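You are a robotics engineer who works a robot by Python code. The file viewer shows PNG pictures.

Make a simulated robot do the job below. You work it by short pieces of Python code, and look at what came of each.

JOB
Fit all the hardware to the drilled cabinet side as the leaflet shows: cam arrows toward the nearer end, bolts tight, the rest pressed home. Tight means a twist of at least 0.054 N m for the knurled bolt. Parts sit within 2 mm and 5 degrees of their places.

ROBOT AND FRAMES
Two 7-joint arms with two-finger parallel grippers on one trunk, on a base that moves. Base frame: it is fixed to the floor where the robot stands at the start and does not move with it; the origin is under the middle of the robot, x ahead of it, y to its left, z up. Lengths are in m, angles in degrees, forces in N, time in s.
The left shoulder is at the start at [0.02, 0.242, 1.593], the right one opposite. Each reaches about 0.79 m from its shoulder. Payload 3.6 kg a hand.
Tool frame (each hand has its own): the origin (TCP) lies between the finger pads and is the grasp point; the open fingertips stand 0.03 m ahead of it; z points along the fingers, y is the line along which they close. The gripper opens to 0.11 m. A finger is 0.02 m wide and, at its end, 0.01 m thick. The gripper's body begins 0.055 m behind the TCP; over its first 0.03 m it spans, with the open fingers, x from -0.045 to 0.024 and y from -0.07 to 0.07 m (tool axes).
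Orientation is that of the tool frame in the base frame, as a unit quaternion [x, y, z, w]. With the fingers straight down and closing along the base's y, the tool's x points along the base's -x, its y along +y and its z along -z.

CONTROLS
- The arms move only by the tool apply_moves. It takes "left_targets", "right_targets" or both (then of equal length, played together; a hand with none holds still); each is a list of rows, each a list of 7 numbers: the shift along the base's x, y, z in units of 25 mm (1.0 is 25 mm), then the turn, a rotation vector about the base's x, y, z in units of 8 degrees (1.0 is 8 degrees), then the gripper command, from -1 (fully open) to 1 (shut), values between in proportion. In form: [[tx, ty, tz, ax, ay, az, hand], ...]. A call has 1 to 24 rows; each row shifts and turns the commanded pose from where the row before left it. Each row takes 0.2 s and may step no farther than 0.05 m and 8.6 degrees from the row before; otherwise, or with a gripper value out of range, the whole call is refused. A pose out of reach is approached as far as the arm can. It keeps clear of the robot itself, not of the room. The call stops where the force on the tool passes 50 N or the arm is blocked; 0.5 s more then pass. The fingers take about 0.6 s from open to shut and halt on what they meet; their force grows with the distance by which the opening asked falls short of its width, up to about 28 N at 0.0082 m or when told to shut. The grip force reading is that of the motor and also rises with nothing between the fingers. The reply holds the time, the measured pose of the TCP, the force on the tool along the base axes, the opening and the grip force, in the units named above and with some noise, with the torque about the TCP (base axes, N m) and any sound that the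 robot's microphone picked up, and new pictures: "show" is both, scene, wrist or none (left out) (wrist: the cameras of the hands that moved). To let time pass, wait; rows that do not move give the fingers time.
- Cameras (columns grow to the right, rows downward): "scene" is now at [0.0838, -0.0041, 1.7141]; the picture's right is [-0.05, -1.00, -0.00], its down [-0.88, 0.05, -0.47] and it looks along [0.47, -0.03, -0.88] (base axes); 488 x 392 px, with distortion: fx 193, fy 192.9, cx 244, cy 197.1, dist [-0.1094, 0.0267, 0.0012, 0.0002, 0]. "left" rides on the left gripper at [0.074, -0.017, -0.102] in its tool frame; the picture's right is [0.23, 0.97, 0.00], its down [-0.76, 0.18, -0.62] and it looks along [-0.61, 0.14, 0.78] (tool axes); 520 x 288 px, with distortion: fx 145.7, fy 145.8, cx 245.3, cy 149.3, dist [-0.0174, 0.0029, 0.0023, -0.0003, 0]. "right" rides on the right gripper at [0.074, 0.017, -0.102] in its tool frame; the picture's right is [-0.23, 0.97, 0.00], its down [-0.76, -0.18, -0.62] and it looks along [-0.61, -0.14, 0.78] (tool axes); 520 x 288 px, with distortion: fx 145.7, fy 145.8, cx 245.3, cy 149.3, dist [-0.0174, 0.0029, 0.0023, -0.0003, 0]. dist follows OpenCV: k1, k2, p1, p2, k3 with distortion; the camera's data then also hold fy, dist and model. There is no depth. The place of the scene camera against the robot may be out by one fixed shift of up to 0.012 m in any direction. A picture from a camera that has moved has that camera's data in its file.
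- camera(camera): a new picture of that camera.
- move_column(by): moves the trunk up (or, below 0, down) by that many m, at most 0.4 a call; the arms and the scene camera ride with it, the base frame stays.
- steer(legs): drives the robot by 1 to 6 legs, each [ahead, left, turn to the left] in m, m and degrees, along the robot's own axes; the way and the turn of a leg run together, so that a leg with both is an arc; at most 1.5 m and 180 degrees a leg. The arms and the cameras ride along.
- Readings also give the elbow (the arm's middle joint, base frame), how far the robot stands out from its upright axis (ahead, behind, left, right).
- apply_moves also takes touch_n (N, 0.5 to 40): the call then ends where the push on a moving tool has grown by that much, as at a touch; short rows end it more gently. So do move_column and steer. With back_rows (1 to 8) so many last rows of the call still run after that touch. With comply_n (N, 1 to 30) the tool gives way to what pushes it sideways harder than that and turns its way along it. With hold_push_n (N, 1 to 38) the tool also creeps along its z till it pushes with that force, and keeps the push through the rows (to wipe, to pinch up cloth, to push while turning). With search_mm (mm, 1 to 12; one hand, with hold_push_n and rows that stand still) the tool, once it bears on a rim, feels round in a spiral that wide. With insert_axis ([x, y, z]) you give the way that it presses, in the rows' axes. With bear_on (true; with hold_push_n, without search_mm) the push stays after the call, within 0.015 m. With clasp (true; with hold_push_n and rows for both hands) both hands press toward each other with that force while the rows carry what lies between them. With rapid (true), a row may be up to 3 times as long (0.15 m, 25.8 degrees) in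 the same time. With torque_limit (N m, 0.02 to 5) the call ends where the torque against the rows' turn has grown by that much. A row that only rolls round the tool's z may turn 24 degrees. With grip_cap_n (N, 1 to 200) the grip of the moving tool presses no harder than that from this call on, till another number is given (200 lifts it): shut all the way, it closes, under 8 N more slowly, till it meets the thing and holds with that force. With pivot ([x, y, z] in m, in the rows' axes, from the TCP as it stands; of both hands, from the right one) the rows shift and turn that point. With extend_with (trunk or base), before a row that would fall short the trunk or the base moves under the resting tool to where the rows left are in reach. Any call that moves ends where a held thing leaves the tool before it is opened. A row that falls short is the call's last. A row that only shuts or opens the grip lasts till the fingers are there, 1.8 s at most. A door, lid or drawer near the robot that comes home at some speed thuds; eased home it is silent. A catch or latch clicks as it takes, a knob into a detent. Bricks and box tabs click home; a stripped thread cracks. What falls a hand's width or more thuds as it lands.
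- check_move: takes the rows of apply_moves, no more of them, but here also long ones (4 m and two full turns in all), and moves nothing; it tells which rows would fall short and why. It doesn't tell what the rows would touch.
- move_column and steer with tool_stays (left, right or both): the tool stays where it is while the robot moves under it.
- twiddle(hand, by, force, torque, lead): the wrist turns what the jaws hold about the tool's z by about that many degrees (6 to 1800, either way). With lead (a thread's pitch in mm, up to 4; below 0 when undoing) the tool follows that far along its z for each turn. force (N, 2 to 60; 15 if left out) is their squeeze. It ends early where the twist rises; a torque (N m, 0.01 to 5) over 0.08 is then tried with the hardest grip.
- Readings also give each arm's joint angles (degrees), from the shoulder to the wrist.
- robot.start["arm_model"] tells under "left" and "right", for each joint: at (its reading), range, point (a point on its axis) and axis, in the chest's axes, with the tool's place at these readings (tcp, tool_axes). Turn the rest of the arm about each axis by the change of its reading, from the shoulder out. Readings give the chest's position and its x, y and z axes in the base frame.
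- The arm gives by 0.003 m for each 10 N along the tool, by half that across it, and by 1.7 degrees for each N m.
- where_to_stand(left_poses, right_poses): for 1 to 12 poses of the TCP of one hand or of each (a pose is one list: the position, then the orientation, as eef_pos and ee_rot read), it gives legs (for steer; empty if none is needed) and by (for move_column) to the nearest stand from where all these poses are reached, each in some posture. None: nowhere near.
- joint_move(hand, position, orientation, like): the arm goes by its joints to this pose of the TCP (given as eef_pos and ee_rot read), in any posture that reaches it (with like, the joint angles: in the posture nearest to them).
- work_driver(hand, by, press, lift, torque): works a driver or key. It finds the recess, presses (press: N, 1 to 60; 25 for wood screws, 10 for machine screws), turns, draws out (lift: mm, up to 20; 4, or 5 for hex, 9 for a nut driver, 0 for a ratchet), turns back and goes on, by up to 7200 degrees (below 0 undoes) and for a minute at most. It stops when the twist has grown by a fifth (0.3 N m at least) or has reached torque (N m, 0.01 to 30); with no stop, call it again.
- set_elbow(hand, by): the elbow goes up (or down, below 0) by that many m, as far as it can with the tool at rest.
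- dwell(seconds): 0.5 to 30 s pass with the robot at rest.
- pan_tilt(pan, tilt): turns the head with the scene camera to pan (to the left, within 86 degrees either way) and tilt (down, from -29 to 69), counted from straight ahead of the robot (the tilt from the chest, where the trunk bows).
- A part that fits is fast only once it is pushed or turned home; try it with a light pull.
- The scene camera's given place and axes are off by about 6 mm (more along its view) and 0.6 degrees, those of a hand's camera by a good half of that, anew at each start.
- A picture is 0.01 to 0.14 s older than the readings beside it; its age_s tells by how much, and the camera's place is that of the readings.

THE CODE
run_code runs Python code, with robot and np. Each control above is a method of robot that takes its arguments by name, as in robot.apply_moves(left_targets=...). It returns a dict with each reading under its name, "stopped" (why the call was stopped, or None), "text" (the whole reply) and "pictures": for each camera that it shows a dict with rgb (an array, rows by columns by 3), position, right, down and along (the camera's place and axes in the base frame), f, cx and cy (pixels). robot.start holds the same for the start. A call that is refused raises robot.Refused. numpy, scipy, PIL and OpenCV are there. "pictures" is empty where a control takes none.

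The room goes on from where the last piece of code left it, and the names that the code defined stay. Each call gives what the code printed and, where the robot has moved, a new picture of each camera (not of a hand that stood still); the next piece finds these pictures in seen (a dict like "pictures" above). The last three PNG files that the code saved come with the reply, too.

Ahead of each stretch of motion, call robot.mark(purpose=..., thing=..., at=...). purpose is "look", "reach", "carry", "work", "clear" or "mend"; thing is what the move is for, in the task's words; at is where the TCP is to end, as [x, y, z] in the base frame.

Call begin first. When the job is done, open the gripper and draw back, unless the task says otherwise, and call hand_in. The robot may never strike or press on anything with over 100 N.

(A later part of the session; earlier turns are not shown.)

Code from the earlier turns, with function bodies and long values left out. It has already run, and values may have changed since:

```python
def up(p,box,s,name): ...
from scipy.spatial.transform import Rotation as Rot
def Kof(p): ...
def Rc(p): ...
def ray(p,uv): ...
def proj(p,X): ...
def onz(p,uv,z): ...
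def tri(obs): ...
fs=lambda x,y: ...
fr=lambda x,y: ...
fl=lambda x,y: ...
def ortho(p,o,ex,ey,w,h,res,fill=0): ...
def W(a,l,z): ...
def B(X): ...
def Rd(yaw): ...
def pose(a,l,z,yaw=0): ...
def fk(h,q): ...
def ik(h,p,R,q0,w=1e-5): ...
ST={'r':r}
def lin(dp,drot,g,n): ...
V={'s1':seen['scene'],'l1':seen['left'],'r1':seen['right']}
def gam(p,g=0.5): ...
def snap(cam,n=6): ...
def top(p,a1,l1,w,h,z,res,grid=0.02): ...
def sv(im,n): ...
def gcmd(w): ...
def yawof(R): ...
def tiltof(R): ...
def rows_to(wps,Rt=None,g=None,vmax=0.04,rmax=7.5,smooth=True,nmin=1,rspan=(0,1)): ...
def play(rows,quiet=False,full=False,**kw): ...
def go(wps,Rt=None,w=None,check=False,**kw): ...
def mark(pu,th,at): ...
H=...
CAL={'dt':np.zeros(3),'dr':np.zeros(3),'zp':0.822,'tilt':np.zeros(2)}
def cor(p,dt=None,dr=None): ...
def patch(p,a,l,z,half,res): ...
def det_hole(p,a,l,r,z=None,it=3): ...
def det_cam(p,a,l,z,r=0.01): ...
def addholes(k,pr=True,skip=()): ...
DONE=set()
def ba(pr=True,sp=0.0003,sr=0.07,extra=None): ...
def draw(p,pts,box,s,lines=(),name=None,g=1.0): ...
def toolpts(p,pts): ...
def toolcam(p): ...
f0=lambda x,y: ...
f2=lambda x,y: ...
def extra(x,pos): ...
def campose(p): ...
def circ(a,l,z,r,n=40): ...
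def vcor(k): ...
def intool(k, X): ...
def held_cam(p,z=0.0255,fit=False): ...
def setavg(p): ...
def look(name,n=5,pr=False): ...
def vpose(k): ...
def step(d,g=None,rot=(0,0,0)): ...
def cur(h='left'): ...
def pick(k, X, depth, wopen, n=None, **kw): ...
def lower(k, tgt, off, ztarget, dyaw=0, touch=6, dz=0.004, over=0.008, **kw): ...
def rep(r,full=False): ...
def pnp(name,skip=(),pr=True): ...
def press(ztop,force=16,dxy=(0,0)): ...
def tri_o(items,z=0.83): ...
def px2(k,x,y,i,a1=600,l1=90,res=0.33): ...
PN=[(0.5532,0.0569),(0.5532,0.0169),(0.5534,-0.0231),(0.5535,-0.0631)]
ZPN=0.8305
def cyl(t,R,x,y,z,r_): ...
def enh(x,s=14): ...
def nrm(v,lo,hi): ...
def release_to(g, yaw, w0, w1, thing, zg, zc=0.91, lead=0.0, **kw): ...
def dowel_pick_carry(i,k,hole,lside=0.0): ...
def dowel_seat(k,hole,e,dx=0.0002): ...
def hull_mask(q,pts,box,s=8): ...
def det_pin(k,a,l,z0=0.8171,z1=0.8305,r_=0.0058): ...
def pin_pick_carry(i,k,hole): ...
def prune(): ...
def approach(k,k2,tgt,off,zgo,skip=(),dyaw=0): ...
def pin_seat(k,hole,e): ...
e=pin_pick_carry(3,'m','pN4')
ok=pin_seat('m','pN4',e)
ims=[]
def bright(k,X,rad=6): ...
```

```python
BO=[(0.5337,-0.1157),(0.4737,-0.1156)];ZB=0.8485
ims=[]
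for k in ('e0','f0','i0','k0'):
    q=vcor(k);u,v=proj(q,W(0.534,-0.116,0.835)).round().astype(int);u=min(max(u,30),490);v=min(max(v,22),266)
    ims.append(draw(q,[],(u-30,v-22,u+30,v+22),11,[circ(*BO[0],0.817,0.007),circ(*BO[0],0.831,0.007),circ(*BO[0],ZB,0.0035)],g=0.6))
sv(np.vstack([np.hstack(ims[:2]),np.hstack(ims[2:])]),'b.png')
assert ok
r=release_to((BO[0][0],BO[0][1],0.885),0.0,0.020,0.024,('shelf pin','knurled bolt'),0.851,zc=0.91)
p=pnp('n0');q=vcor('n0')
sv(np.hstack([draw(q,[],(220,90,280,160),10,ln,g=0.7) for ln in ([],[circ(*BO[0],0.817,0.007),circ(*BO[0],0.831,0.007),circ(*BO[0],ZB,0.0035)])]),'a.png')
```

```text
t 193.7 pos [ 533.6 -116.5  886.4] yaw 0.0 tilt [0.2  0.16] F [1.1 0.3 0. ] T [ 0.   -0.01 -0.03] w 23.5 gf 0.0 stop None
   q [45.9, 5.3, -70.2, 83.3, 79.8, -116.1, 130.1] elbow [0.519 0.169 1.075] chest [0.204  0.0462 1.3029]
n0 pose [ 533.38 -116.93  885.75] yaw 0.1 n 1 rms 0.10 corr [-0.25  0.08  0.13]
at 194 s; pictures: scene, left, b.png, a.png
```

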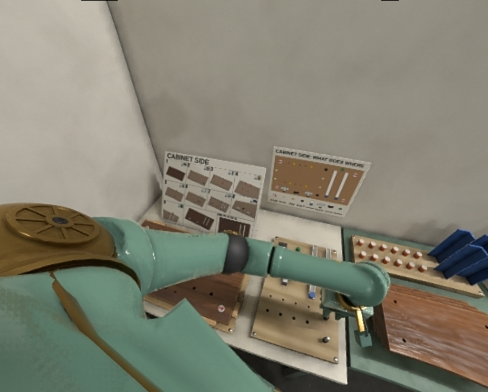

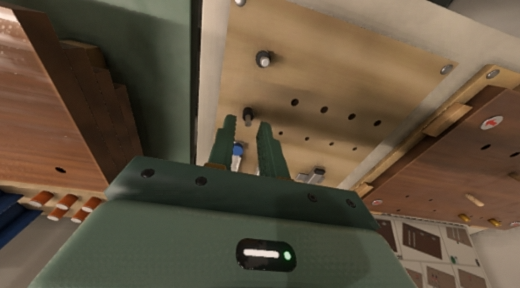

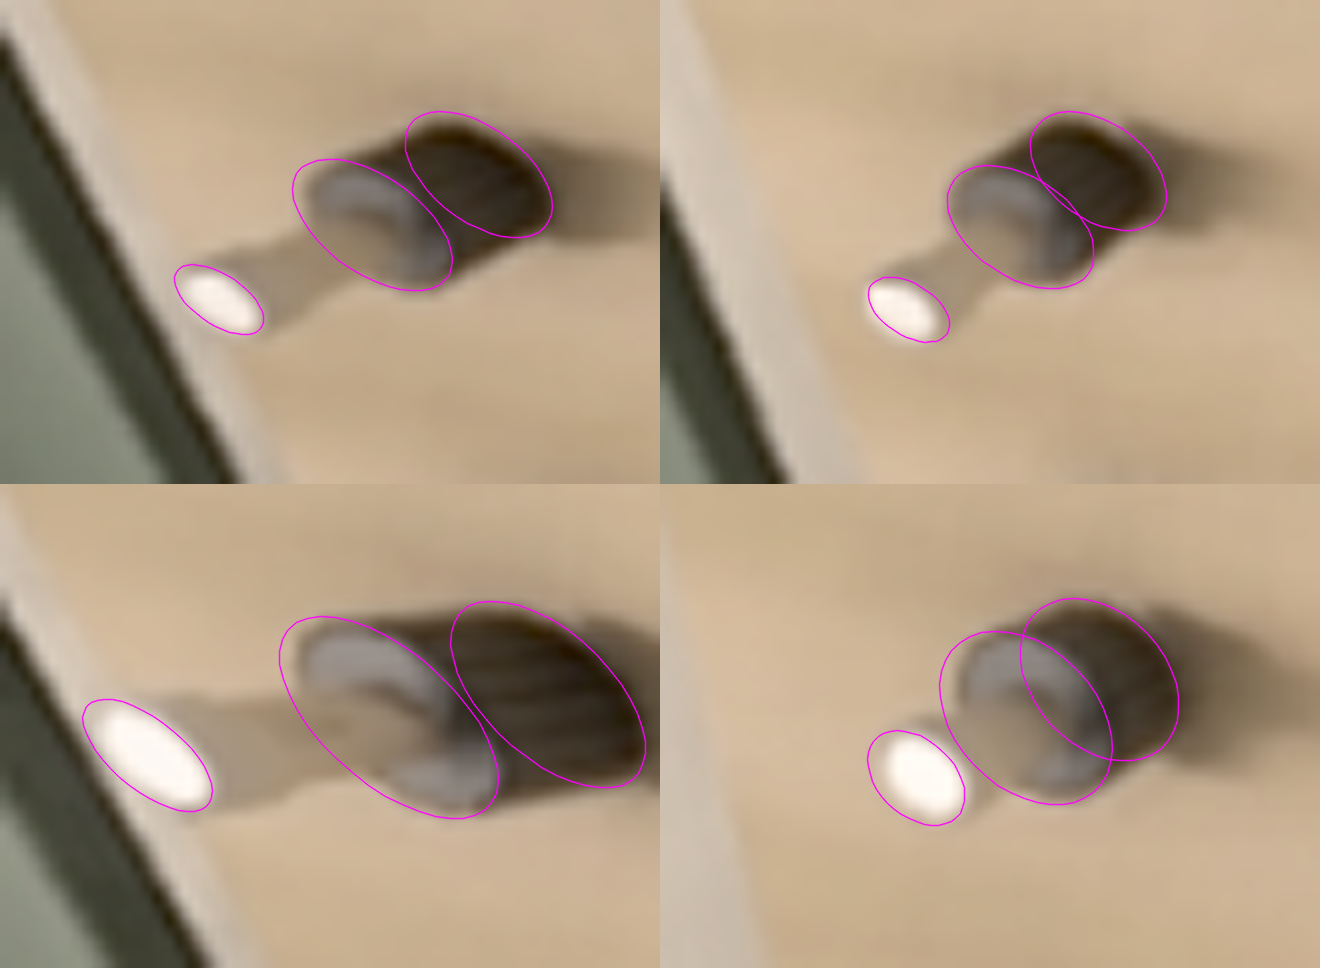

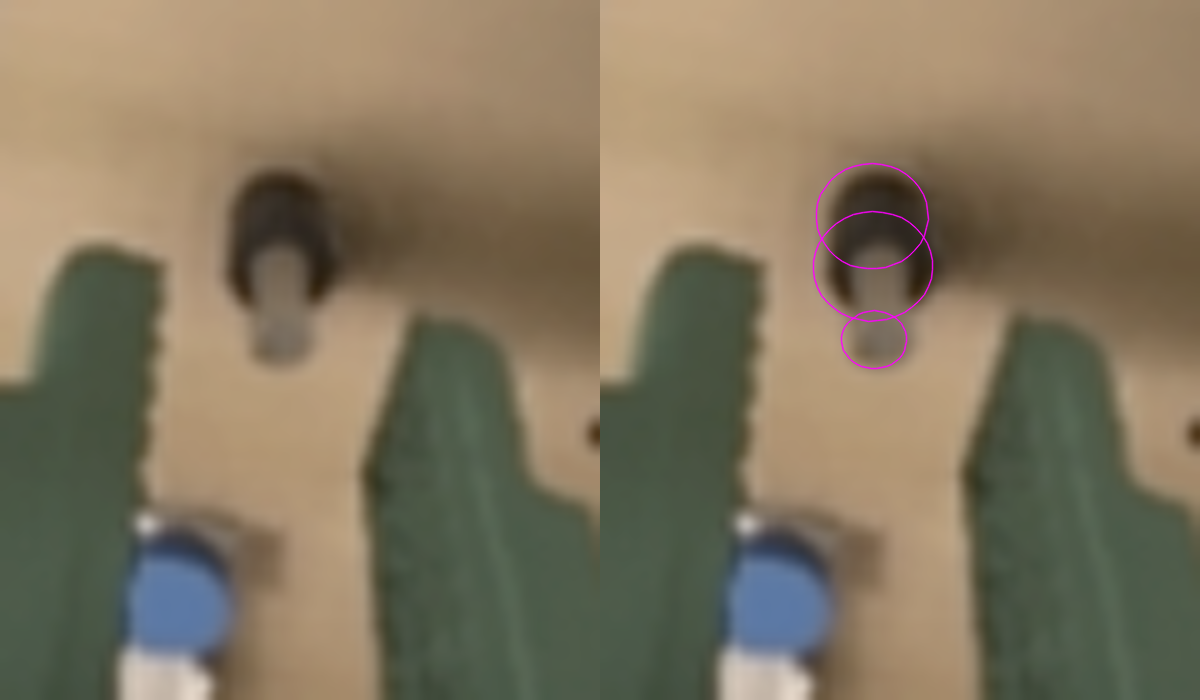

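```python
def descend(k,X,depth,wopen):
    t,R=vpose(k);dl=B(X-(t+R.apply([0,0,0.03-depth])));print('shift',dl*1e3)
    n=max(2,int(np.ceil(abs(dl[2])/0.009)))
    f=np.diff(np.sin(np.linspace(0,np.pi/2,n+1)))*0.6+0.4/n;fx=np.zeros(n);fx[0]=1
    return play([step((dl[0]*fx[i],dl[1]*fx[i],dl[2]*f[i]),gcmd(wopen)) for i in range(n)])
r=descend('n0',W(0.5340,-0.1149,ZB),0.028,0.022)
p=pnp('n1');q=vcor('n1');t,R=vpose('n1');zt=t[2]-0.817
def boltlines(t,R,x,y,zb): return [cyl(t,R,x,y,zb,.0062),cyl(t,R,x,y,zb-0.0135,.0062),cyl(t,R,x,y,zb-0.0315,.0035)]
print(zt)
sv(np.hstack([draw(q,[],(220,105,280,175),10,ln,g=0.7) for ln in ([],boltlines(t,R,0,0,zt))]),'a.png')
```

```text
shift [  0.6179   2.0196 -35.2458]
t 195.1 pos [ 534.8 -115.5  850.9] yaw 0.0 tilt [0.07 0.25] F [-0.   0.5  0.3] T [ 0.04  0.01 -0.02] w 21.6 gf 0.1 stop None
n1 pose [ 534.8  -115.84  850.65] yaw 0.0 n 0 rms 0.00 corr [0. 0. 0.]
0.03365365963625855
at 195 s; pictures: scene, left, a.png
```

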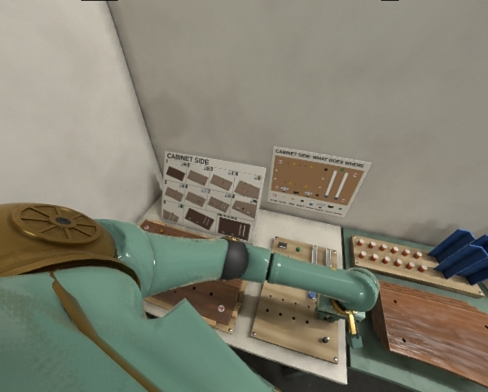

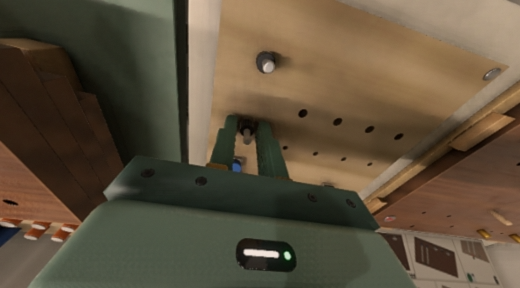

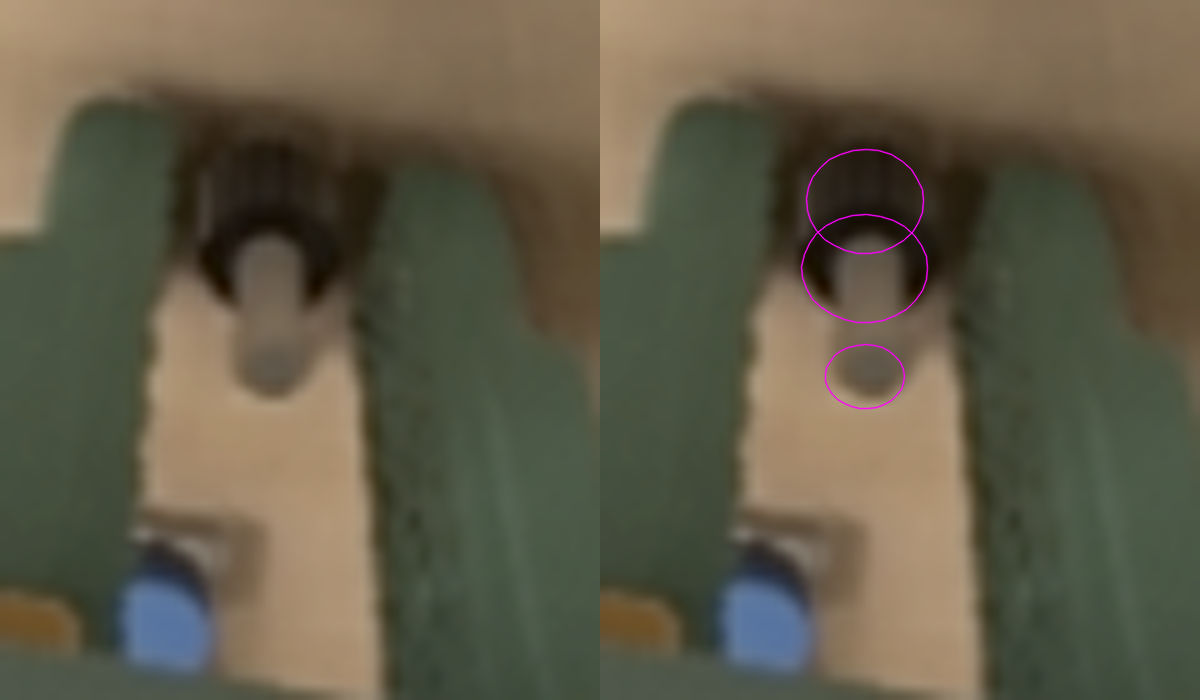

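```python
r=play([step((-0.0007,0.0003,0),gcmd(0.02)),step((0,0,0),gcmd(0.02)),step((0,0,0),1)])
p=pnp('n1b');assert 0.009<r['left_width']<0.014
zb=vpose('n1b')[0][2]-0.817
a,l,_=H['boltF'];t0=B(cur()[0])
mark('carry','knurled bolt',(a,l,0.866))
r=go([(t0[0],t0[1],0.905),(a,l-0.01,0.905),(a,l,0.877)],0.0,check=True,full=True,vmax=0.048)
p=pnp('n2',skip=('boltF',));q=vcor('n2');t,R=vpose('n2');print(zb)
sv(np.hstack([draw(q,[],(220,95,280,170),10,ln,g=0.6) for ln in ([],boltlines(t,R,0,0,zb)+[circ(a,l,CAL['zp'],0.003)])]),'a.png')
```

```text
t 196.1 pos [ 535.  -115.4  851.2] yaw 0.0 tilt [0.07 0.25] F [ 0.5 -1.   2.3] T [-0.02 -0.01 -0.02] w 12.8 gf 28.3 stop None
   >> left_mean force: [-0.09, -0.31, 1.45]
n1b pose [ 534.98 -115.67  850.94] yaw 0.0 n 0 rms 0.00 corr [0. 0. 0.]
t 199.6 pos [659.9 349.2 877.1] yaw 0.0 tilt [-0.14  0.09] F [1.3 0.2 0. ] T [-0.    0.01  0.03] w 12.8 gf 27.7 stop None
   q [15.4, 77.1, -46.2, 102.4, 87.5, -71.4, 68.6] elbow [0.476 0.517 1.218] chest [0.2038 0.0464 1.303 ]
n2 pose [659.31 348.94 876.67] yaw -0.1 n 5 rms 0.04 corr [-0.26 -0.52 -0.14]
0.03394333907378866
at 200 s; pictures: scene, left, a.png
```

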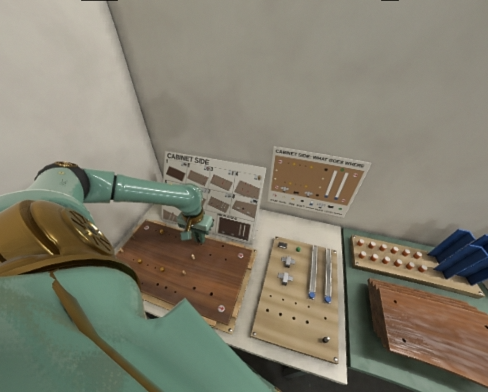

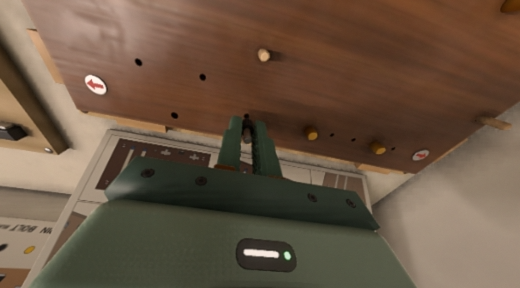

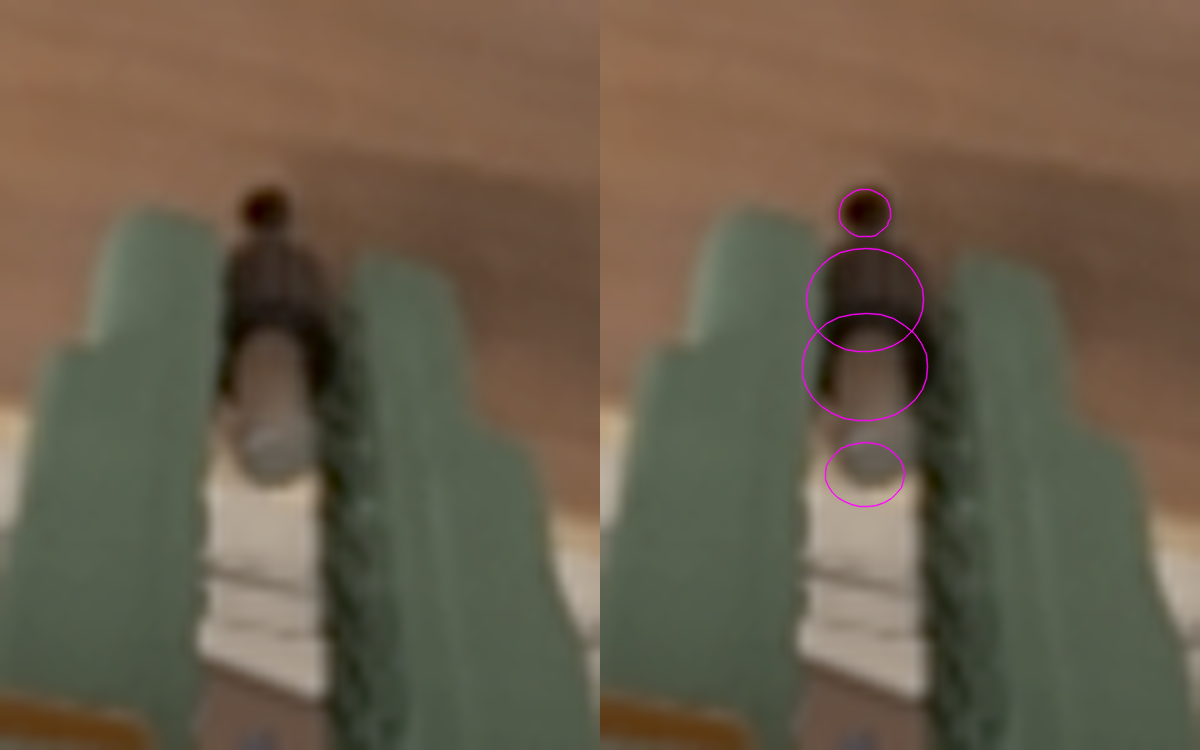

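```python
off=np.array([0.0004,0.0003,zb+0.008]);zt=CAL['zp']+zb
approach('n2','n2b',H['boltF'],off,zt+0.0135,skip=('boltF',))
t,R=vpose('n2b');err=np.array(H['boltF'][:2])-B(t+R.apply(off))[:2];print('err',err*1e3)
r=play([step((err[0],err[1],-0.001))]+[step((0,0,-0.002))]*8,touch_n=4)
p=pnp('n3',skip=('boltF',));t,R=vpose('n3');print('above seat %.1f'%((t[2]-zt)*1e3),'lateral',(B(t+R.apply(off))[:2]-H['boltF'][:2])*1e3)
sv(np.hstack([draw(vcor(k),[],(220,95,280,170),10,[],g=0.55) for k in ('n2b','n3')]),'a.png')
```

```text
approach err [-0.064  -0.4108]
t 200.3 pos [658.7 349.5 871.1] yaw 0.0 tilt [-0.14  0.09] F [ 0.4 -0.5  0. ] T [-0.01  0.01  0.03] w 12.8 gf 28.5 stop None
n2b pose [659.17 348.97 870.01] yaw -0.1 n 5 rms 0.02 corr [ 0.33 -0.4   0.13]
err [ 0.0422 -0.48  ]
t 202.2 pos [658.5 348.9 861.4] yaw -0.1 tilt [-0.14  0.09] F [ 0.6  0.4 -0.3] T [ 0.05  0.02 -0.01] w 12.8 gf 27.8 stop touch in row 7 (
n3 pose [659.53 348.75 860.98] yaw -0.0 n 5 rms 0.08 corr [ 0.25 -0.42  0.14]
above seat 4.4 lateral [0.2838 0.2667]
at 202 s; pictures: scene, left, a.png
```

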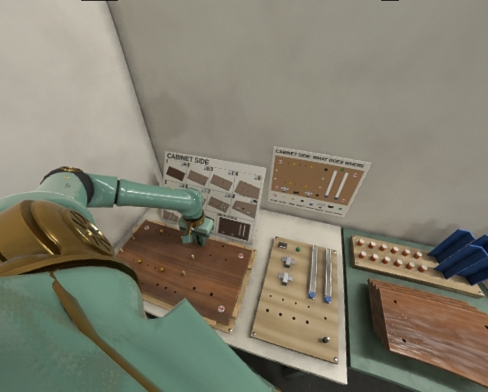

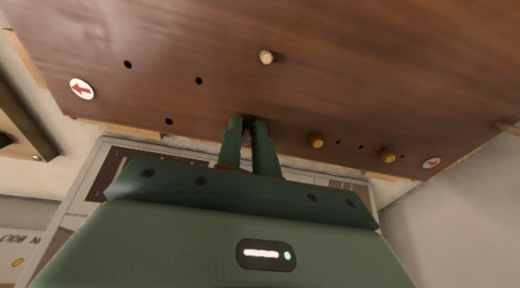

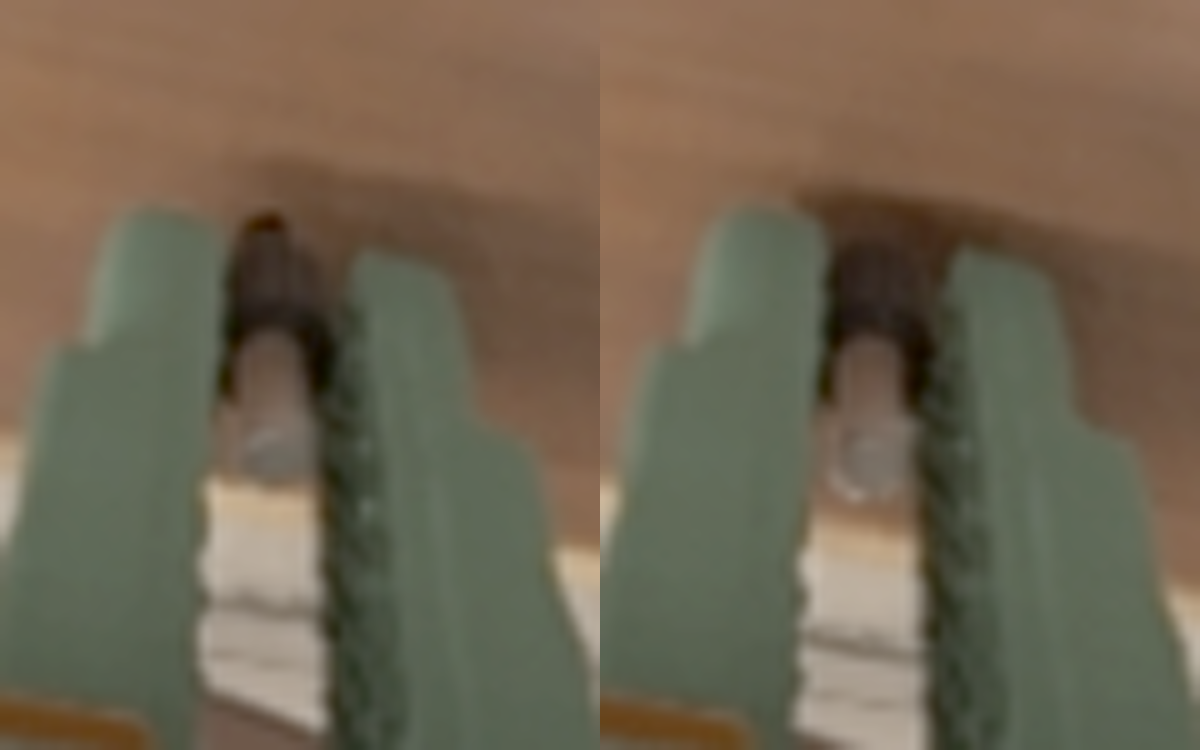

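```python
DONE.add('boltF')
mark('work','knurled bolt',(H['boltF'][0],H['boltF'][1],0.857))
r=robot.twiddle(hand='left',by=360,force=25,torque=0.09,lead=2.0);ST['r']=r;rep(r,True)
ST['g']=gcmd(r['left_width'])
p=pnp('n4');q=vcor('n4');a,l,_=H['boltF']
def bl(a,l,z0): return [circ(a,l,z0,.007),circ(a,l,z0+.0135,.007),circ(a,l,z0+.031,.0035)]
sv(np.hstack([draw(q,[],(220,95,280,170),9,ln,g=0.55) for ln in ([],bl(a,l,CAL['zp']),bl(a,l,CAL['zp']+0.0045))]),'a.png')
```

```text
t 219.3 pos [657.8 349.1 860.6] yaw -179.9 tilt [-0.29 -0.29] F [ 0.3 -0.2  0.1] T [0.03 0.02 0.02] w 21.7 gf 0.0 stop None
   >> left_mean force: [-0.04, 0.28, 0.13] | fingers rolled: 360.0 | strokes: 3
   q [16.8, 75.2, -49.1, 99.8, 86.1, -69.6, -112.5] elbow [0.479 0.513 1.206] chest [0.2039 0.0464 1.303 ]
n4 pose [658.84 349.22 859.79] yaw -179.9 n 5 rms 0.08 corr [ 0.73  0.02 -0.1 ]
at 219 s; pictures: scene, left, a.png
```

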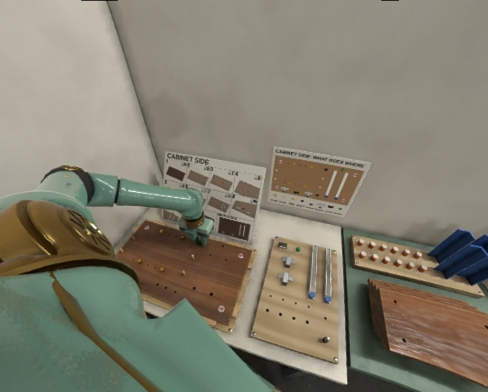

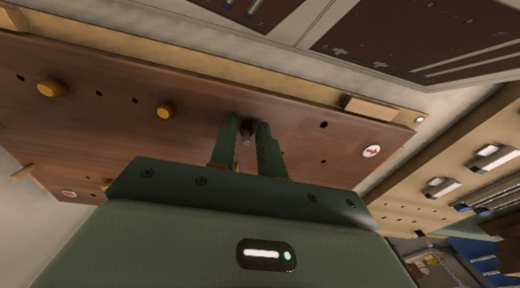

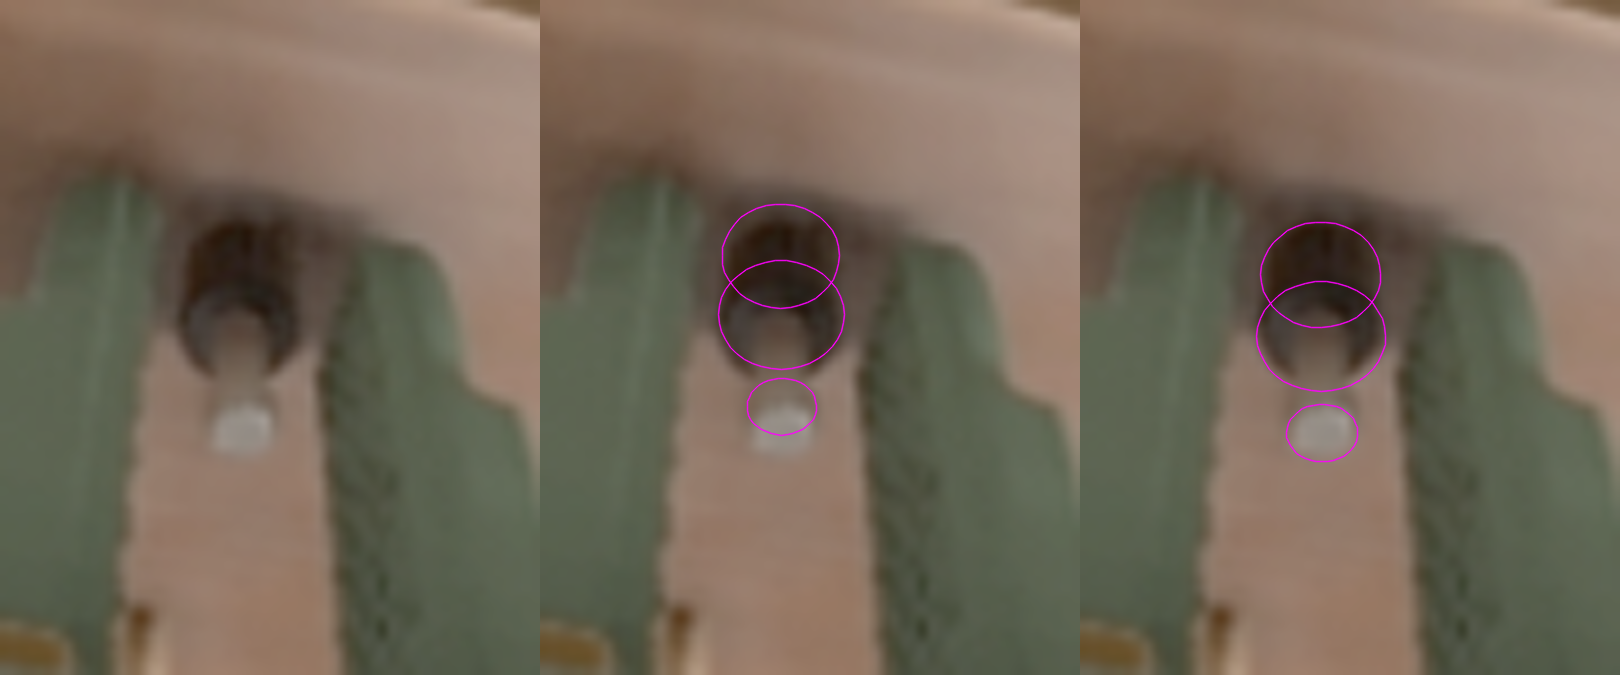

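```python
def zon(k,uv,a,l):
    q=vcor(k);zs=np.arange(0.81,0.88,0.0001);d=np.linalg.norm(proj(q,np.array([W(a,l,z) for z in zs]))-uv,axis=1);return round((zs[d.argmin()]-CAL['zp'])*1e3,1),round(d.min(),2)
print(zon('n3',(246.3,140.7),a,l),zon('n4',bright('n4',W(a,l,0.858),4),a,l))
s=snap('scene',6);ref=V['s3']
sv(np.hstack([draw(x,[],(150,140,280,260),5) for x in (ref,s)]),'a.png')
# leaflet plane from two hand views: corners of the FROM ABOVE picture
sv(np.hstack([draw(vcor('n2'),[],(70,110,200,220),5,g=0.6),draw(vcor('b2'),[],(295,0,425,110),5,g=0.6)]),'b.png')
```

```text
(np.float64(34.9), np.float64(0.04)) (np.float64(35.2), np.float64(0.21))
at 219 s; pictures: a.png, b.png
```

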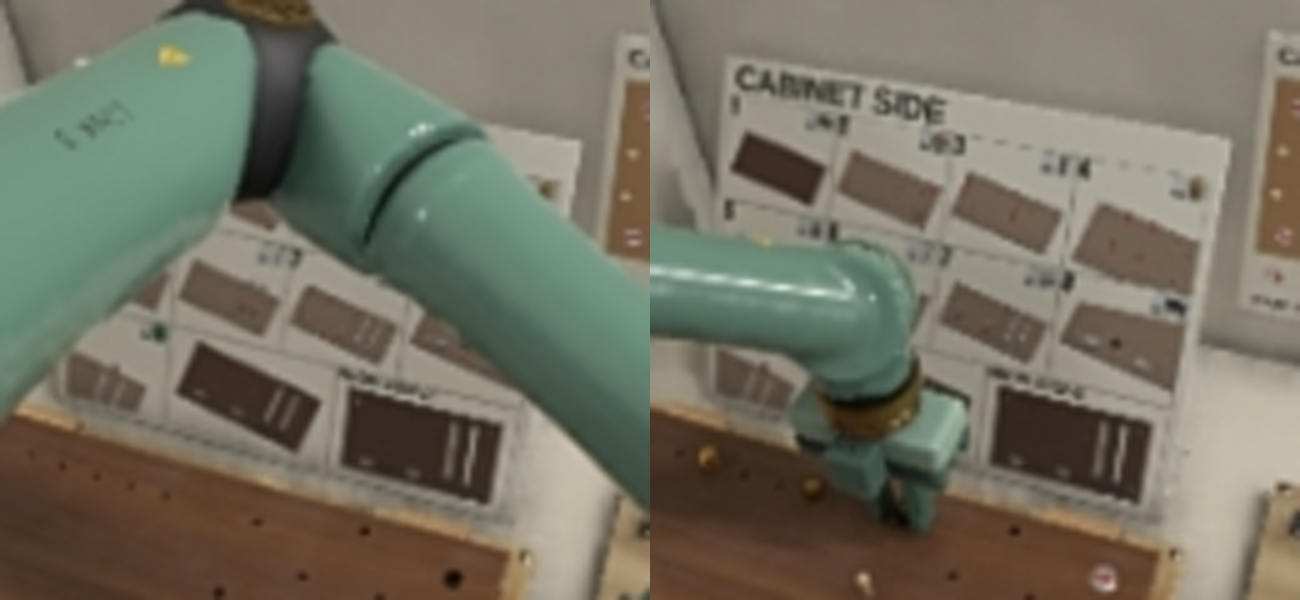

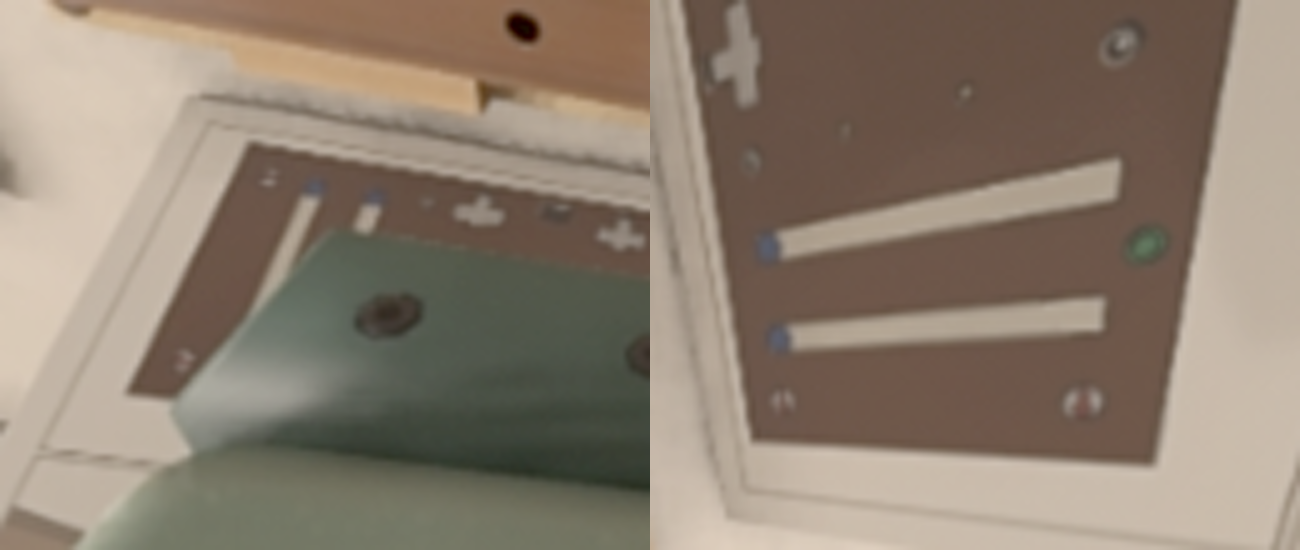

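```python
c1=tri([(vcor('n2'),(70+247/5-.4,110+143/5-.4)),(vcor('b2'),(295+102/5-.4,441/5-.4))]);c2=tri([(vcor('n2'),(70+127/5-.4,110+394/5-.4)),(vcor('b2'),(295+505/5-.4,465/5-.4))])
print(B(c1[0]),c1[1],B(c2[0]),c2[1])
A_,C_=B(c1[0]),B(c2[0])
for z in (0.90,0.93,0.96,0.99): print(z,A_[0]+(C_[0]-A_[0])*(z-A_[2])/(C_[2]-A_[2]))
```

```text
[0.7352 0.1865 0.8141] [array([0.2, 0.1]), array([-0.1,  0.2])] [0.7705 0.1859 0.8721] [array([-0.2, -0.1]), array([ 0.2, -0.2])]
0.9 0.7874997437889107
0.93 0.8057618832716158
0.96 0.8240240227543207
0.99 0.8422861622370257
at 219 s; pictures: none, as the robot has not moved
```

```python
r=robot.twiddle(hand='left',by=540,force=25,torque=0.09,lead=1.5);ST['r']=r;rep(r,True)
ST['g']=gcmd(r['left_width'])
p=pnp('n5');q=vcor('n5')
print(zon('n5',bright('n5',W(a,l,0.856),4),a,l))
sv(np.hstack([draw(q,[],(220,95,280,170),9,ln,g=0.55) for ln in ([],bl(a,l,CAL['zp']),bl(a,l,CAL['zp']+0.004))]),'a.png')
```

```text
t 252.8 pos [657.5 349.  859.2] yaw 179.3 tilt [-0.47 -0.56] F [0.4 0.2 0.6] T [-0.    0.01  0.  ] w 21.8 gf 0.0 stop None
   >> left_mean force: [-0.19, -0.02, 0.1] | fingers rolled: 540.0 | strokes: 4
   q [16.4, 74.9, -48.7, 99.4, 86.5, -69.5, -113.7] elbow [0.479 0.512 1.208] chest [0.2039 0.0464 1.303 ]
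n5 pose [658.77 349.22 858.32] yaw 179.5 n 5 rms 0.09 corr [ 0.92  0.24 -0.72]
(np.float64(33.8), np.float64(0.2))
at 253 s; pictures: scene, a.png
```

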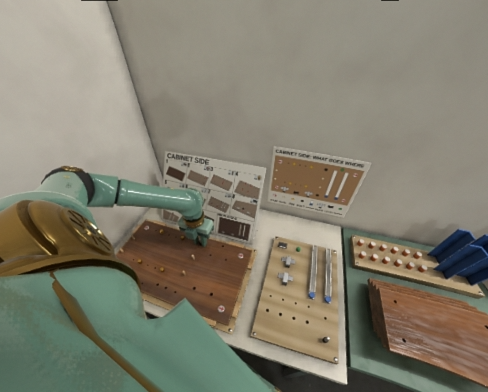

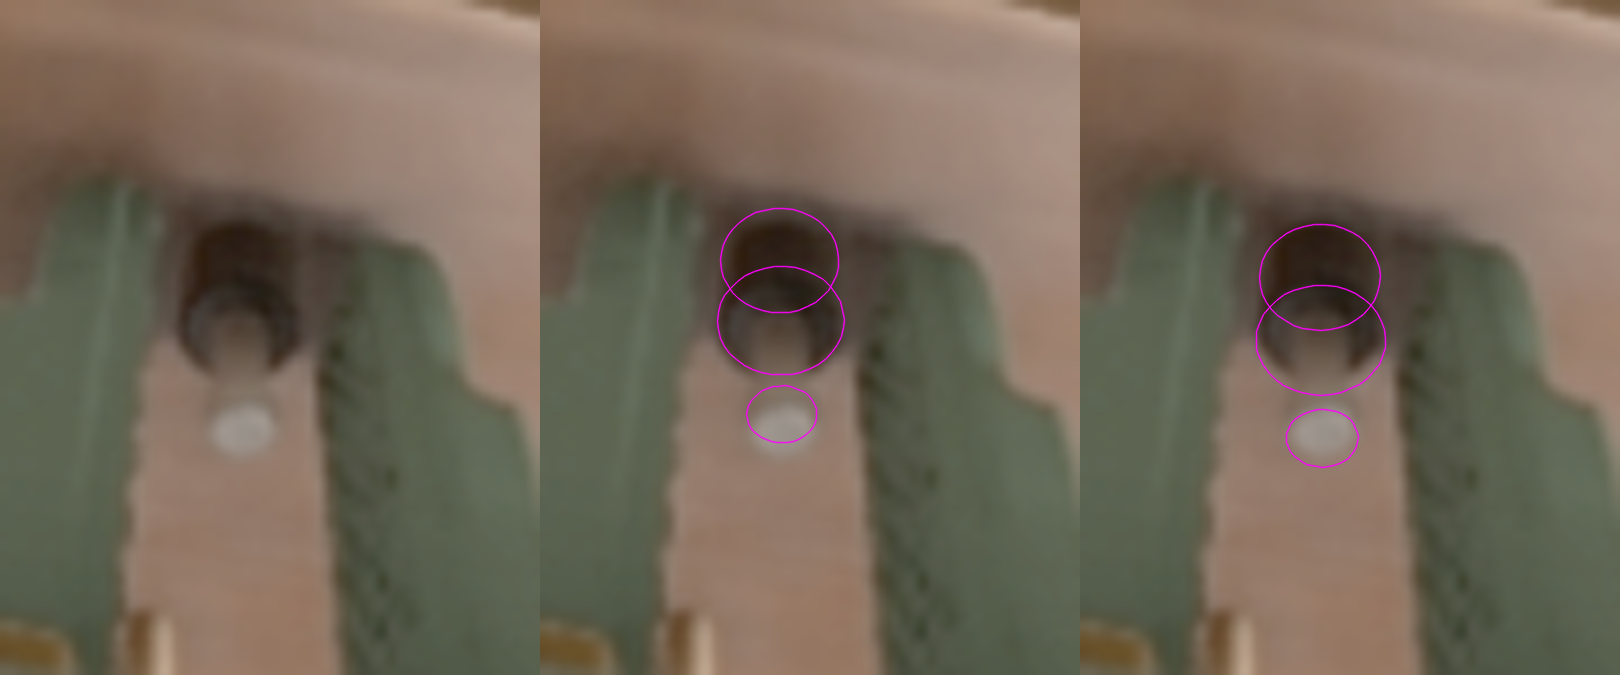

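```python
r=robot.twiddle(hand='left',by=1260,force=25,torque=0.09,lead=1.0);ST['r']=r;rep(r,True);print(r['stopped'])
ST['g']=gcmd(r['left_width'])
p=pnp('n6');q=vcor('n6')
print(zon('n6',bright('n6',W(a,l,0.854),4),a,l))
sv(np.hstack([draw(q,[],(220,95,280,170),9,ln,g=0.55) for ln in ([],bl(a,l,CAL['zp']))]),'a.png')
```

```text
t 292.4 pos [657.7 348.  857. ] yaw -134.3 tilt [-0.92 -0.49] F [-0.  -1.4 -0.1] T [ 0.01  0.03 -0.02] w 21.8 gf 0.1 stop the twist at the wrist rose to the torque asked for
   >> left_mean force: [0.29, 0.14, 0.33] | fingers rolled: 521.0 | strokes: 5 | stopped: the twist at the wrist rose to the torque asked for
   q [15.9, 74.4, -47.8, 98.9, 86.9, -70.1, -67.9] elbow [0.477 0.511 1.202] chest [0.2039 0.0464 1.303 ]
the twist at the wrist rose to the torque asked for
n6 pose [659.31 349.29 857.18] yaw -134.3 n 5 rms 0.08 corr [0.95 0.75 0.47]
(np.float64(32.3), np.float64(0.38))
at 292 s; pictures: scene, left, a.png
```

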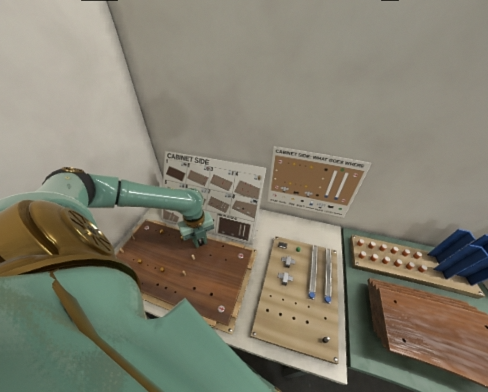

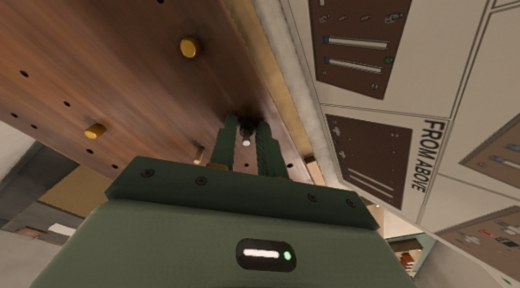

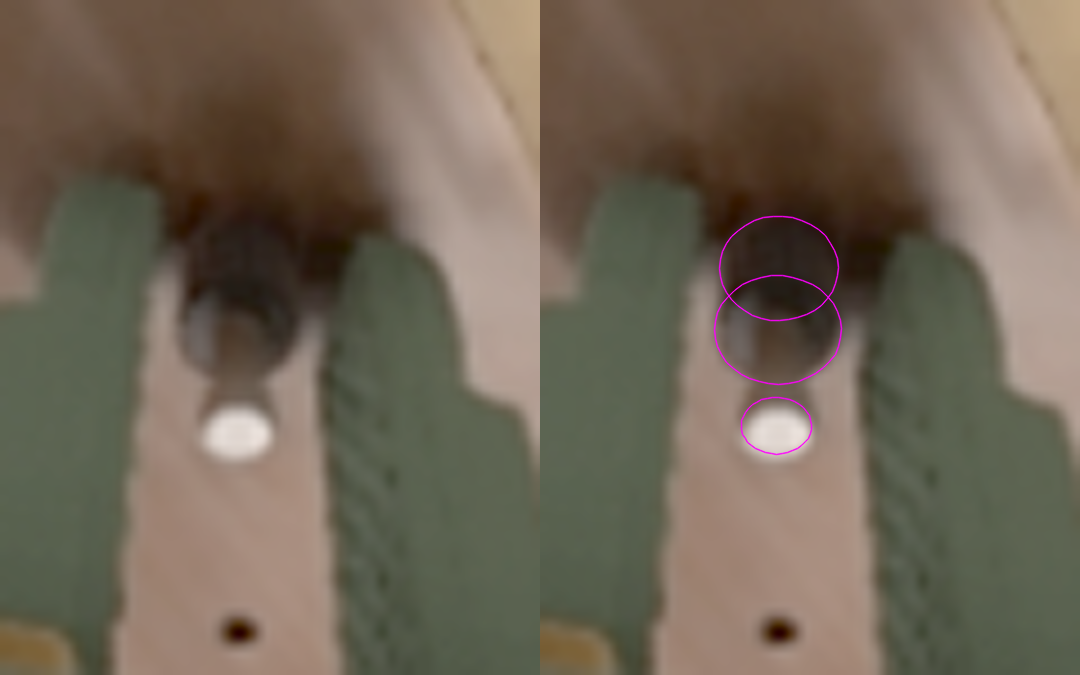

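```python
def tz(n=4):
    v=[]
    for i in range(n):
        r=robot.dwell(seconds=0.5);ST['r']=r;v.append(r['left_ft_torque'][2])
    print('twist',np.round(v,3),'mean %.3f'%np.mean(v),'yaw %.1f'%yawof(Rot.from_quat(r['left_ee_rot'])));return np.mean(v)
r=play([step((0,0,0),1)])
r=play([step((0,0,0),1,rot=(0,0,-2.0))]*8,torque_limit=0.11);print(r['stopped'])
tz(5)
```

```text
t 293.4 pos [657.6 348.1 857.1] yaw -134.3 tilt [-0.92 -0.49] F [-0.3  1.1 -0.9] T [ 0.01  0.05 -0.01] w 12.4 gf 28.4 stop None
   >> left_mean force: [-0.7, 0.37, 0.03]
t 294.3 pos [657.8 348.3 857.1] yaw -135.5 tilt [-1.08 -0.45] F [-0.9  0.6  1.2] T [ 0.04  0.02 -0.02] w 12.4 gf 27.5 stop stopped in row 3 (left hand): the torque grew by the amount asked; the commanded pose is now the measured one
stopped in row 3 (left hand): the torque grew by the amount asked; the commanded pose is now the measured one
twist [-0.03 -0.03 -0.03 -0.02 -0.02] mean -0.026 yaw -135.6
at 297 s; pictures: scene, left
```

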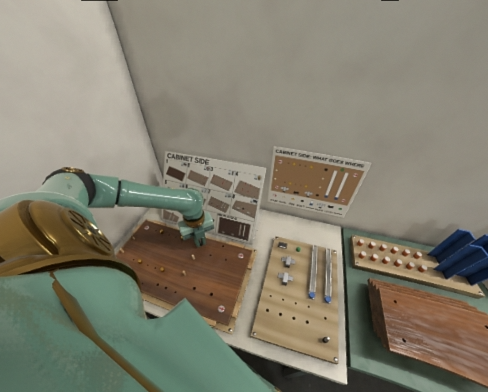

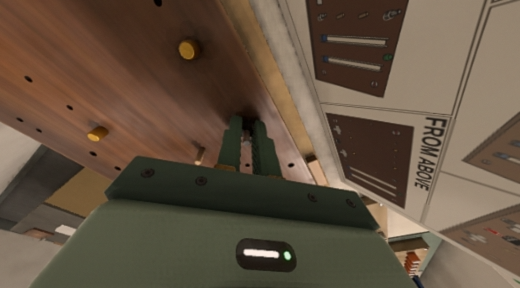

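```python
r=release_to((BO[1][0],BO[1][1]+0.0007,0.885),0.0,0.023,0.024,('knurled bolt','knurled bolt'),0.851,zc=0.92)
p=pnp('o0');q=vcor('o0')
def bl0(a,l): return [circ(a,l,0.817,0.0068),circ(a,l,0.8305,0.0068),circ(a,l,ZB,0.0035)]
sv(np.hstack([draw(q,[],(220,90,280,160),10,ln,g=0.7) for ln in ([],bl0(*BO[1]))]),'a.png')
```

```text
t 303.4 pos [ 472.9 -115.7  886.5] yaw 0.0 tilt [0. 0.] F [ 0.  -0.3  0.2] T [-0.    0.03  0.  ] w 23.5 gf 0.1 stop None
   q [41.4, 3.8, -73.2, 90.7, 78.8, -121.0, 140.3] elbow [0.5   0.173 1.061] chest [0.204 0.046 1.303]
o0 pose [ 473.12 -116.84  885.58] yaw -0.0 n 2 rms 0.09 corr [ 0.23 -0.04  0.03]
at 303 s; pictures: scene, left, a.png
```

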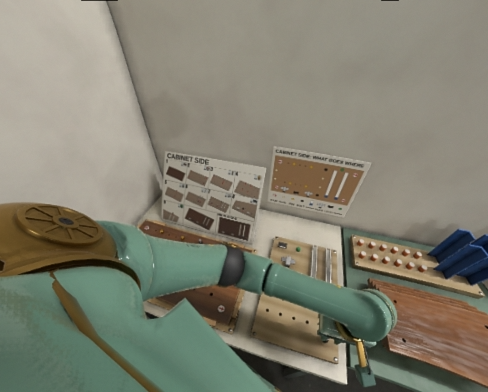

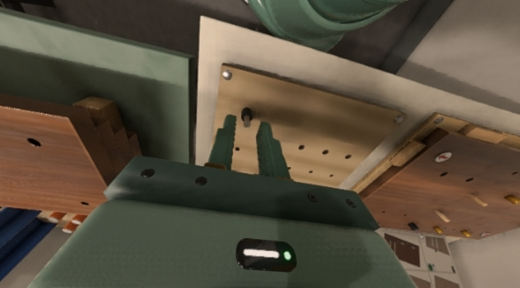

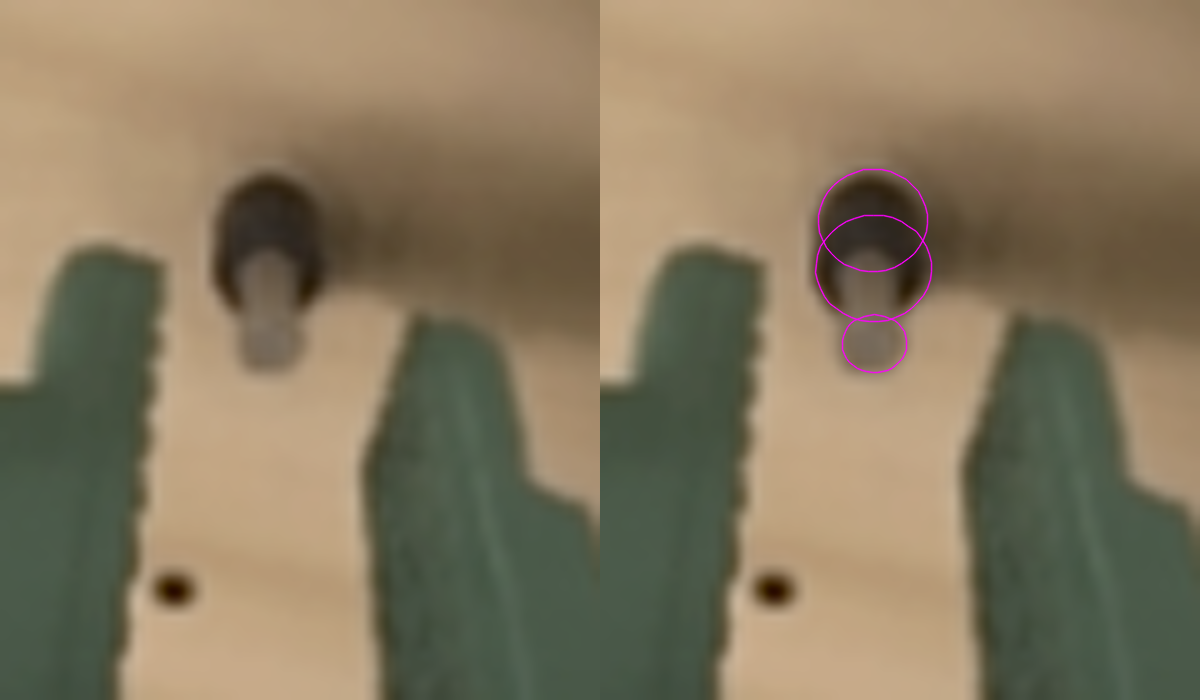

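```python
r=pick('o0',W(0.4737,-0.1161,ZB),0.028,0.022)
p=pnp('o1');assert 0.011<r['left_width']<0.014
zb=vpose('o1')[0][2]-0.817
a,l,_=H['boltN'];t0=B(cur()[0])
mark('carry','knurled bolt',(a,l,0.861))
r=go([(t0[0],t0[1],0.90),(a,l-0.01,0.90),(a,l,0.877)],0.0,check=True,full=True,vmax=0.048)
p=pnp('o2',skip=('boltN',));q=vcor('o2');t,R=vpose('o2');print(zb)
def boltlines(t,R,x,y,zb): return [cyl(t,R,x,y,zb,.0068),cyl(t,R,x,y,zb-0.0135,.0068),cyl(t,R,x,y,zb-0.0315,.0035)]
sv(np.hstack([draw(q,[],(220,95,280,170),10,ln,g=0.6) for ln in ([],boltlines(t,R,0,0.0003,zb)+[circ(a,l,CAL['zp'],0.003)])]),'a.png')
```

```text
shift [  0.5833   0.7407 -35.0768]
t 305.1 pos [ 473.3 -113.4  849.2] yaw 0.0 tilt [-0.02  0.11] F [-0.6  0.4 -0.1] T [-0.02 -0.06  0.  ] w 12.4 gf 27.8 stop None
   >> left_mean force: [0.09, 0.07, -0.07]
o1 pose [ 474.46 -114.07  849.29] yaw -0.1 n 1 rms 0.38 corr [ 0.74 -0.18 -0.02]
t 308.3 pos [467.9 348.  879.3] yaw 0.0 tilt [0. 0.] F [ 0.3 -2.  -1. ] T [-0.01 -0.01 -0.01] w 12.4 gf 27.8 stop None
   q [5.2, 91.6, -68.9, 133.7, 46.5, -54.5, 105.8] elbow [0.456 0.539 1.287] chest [0.2041 0.0465 1.304 ]
o2 pose [469.44 348.2  878.38] yaw 0.1 n 10 rms 0.08 corr [1.15 0.26 0.08]
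0.032285221088312444
at 308 s; pictures: scene, left, a.png
```

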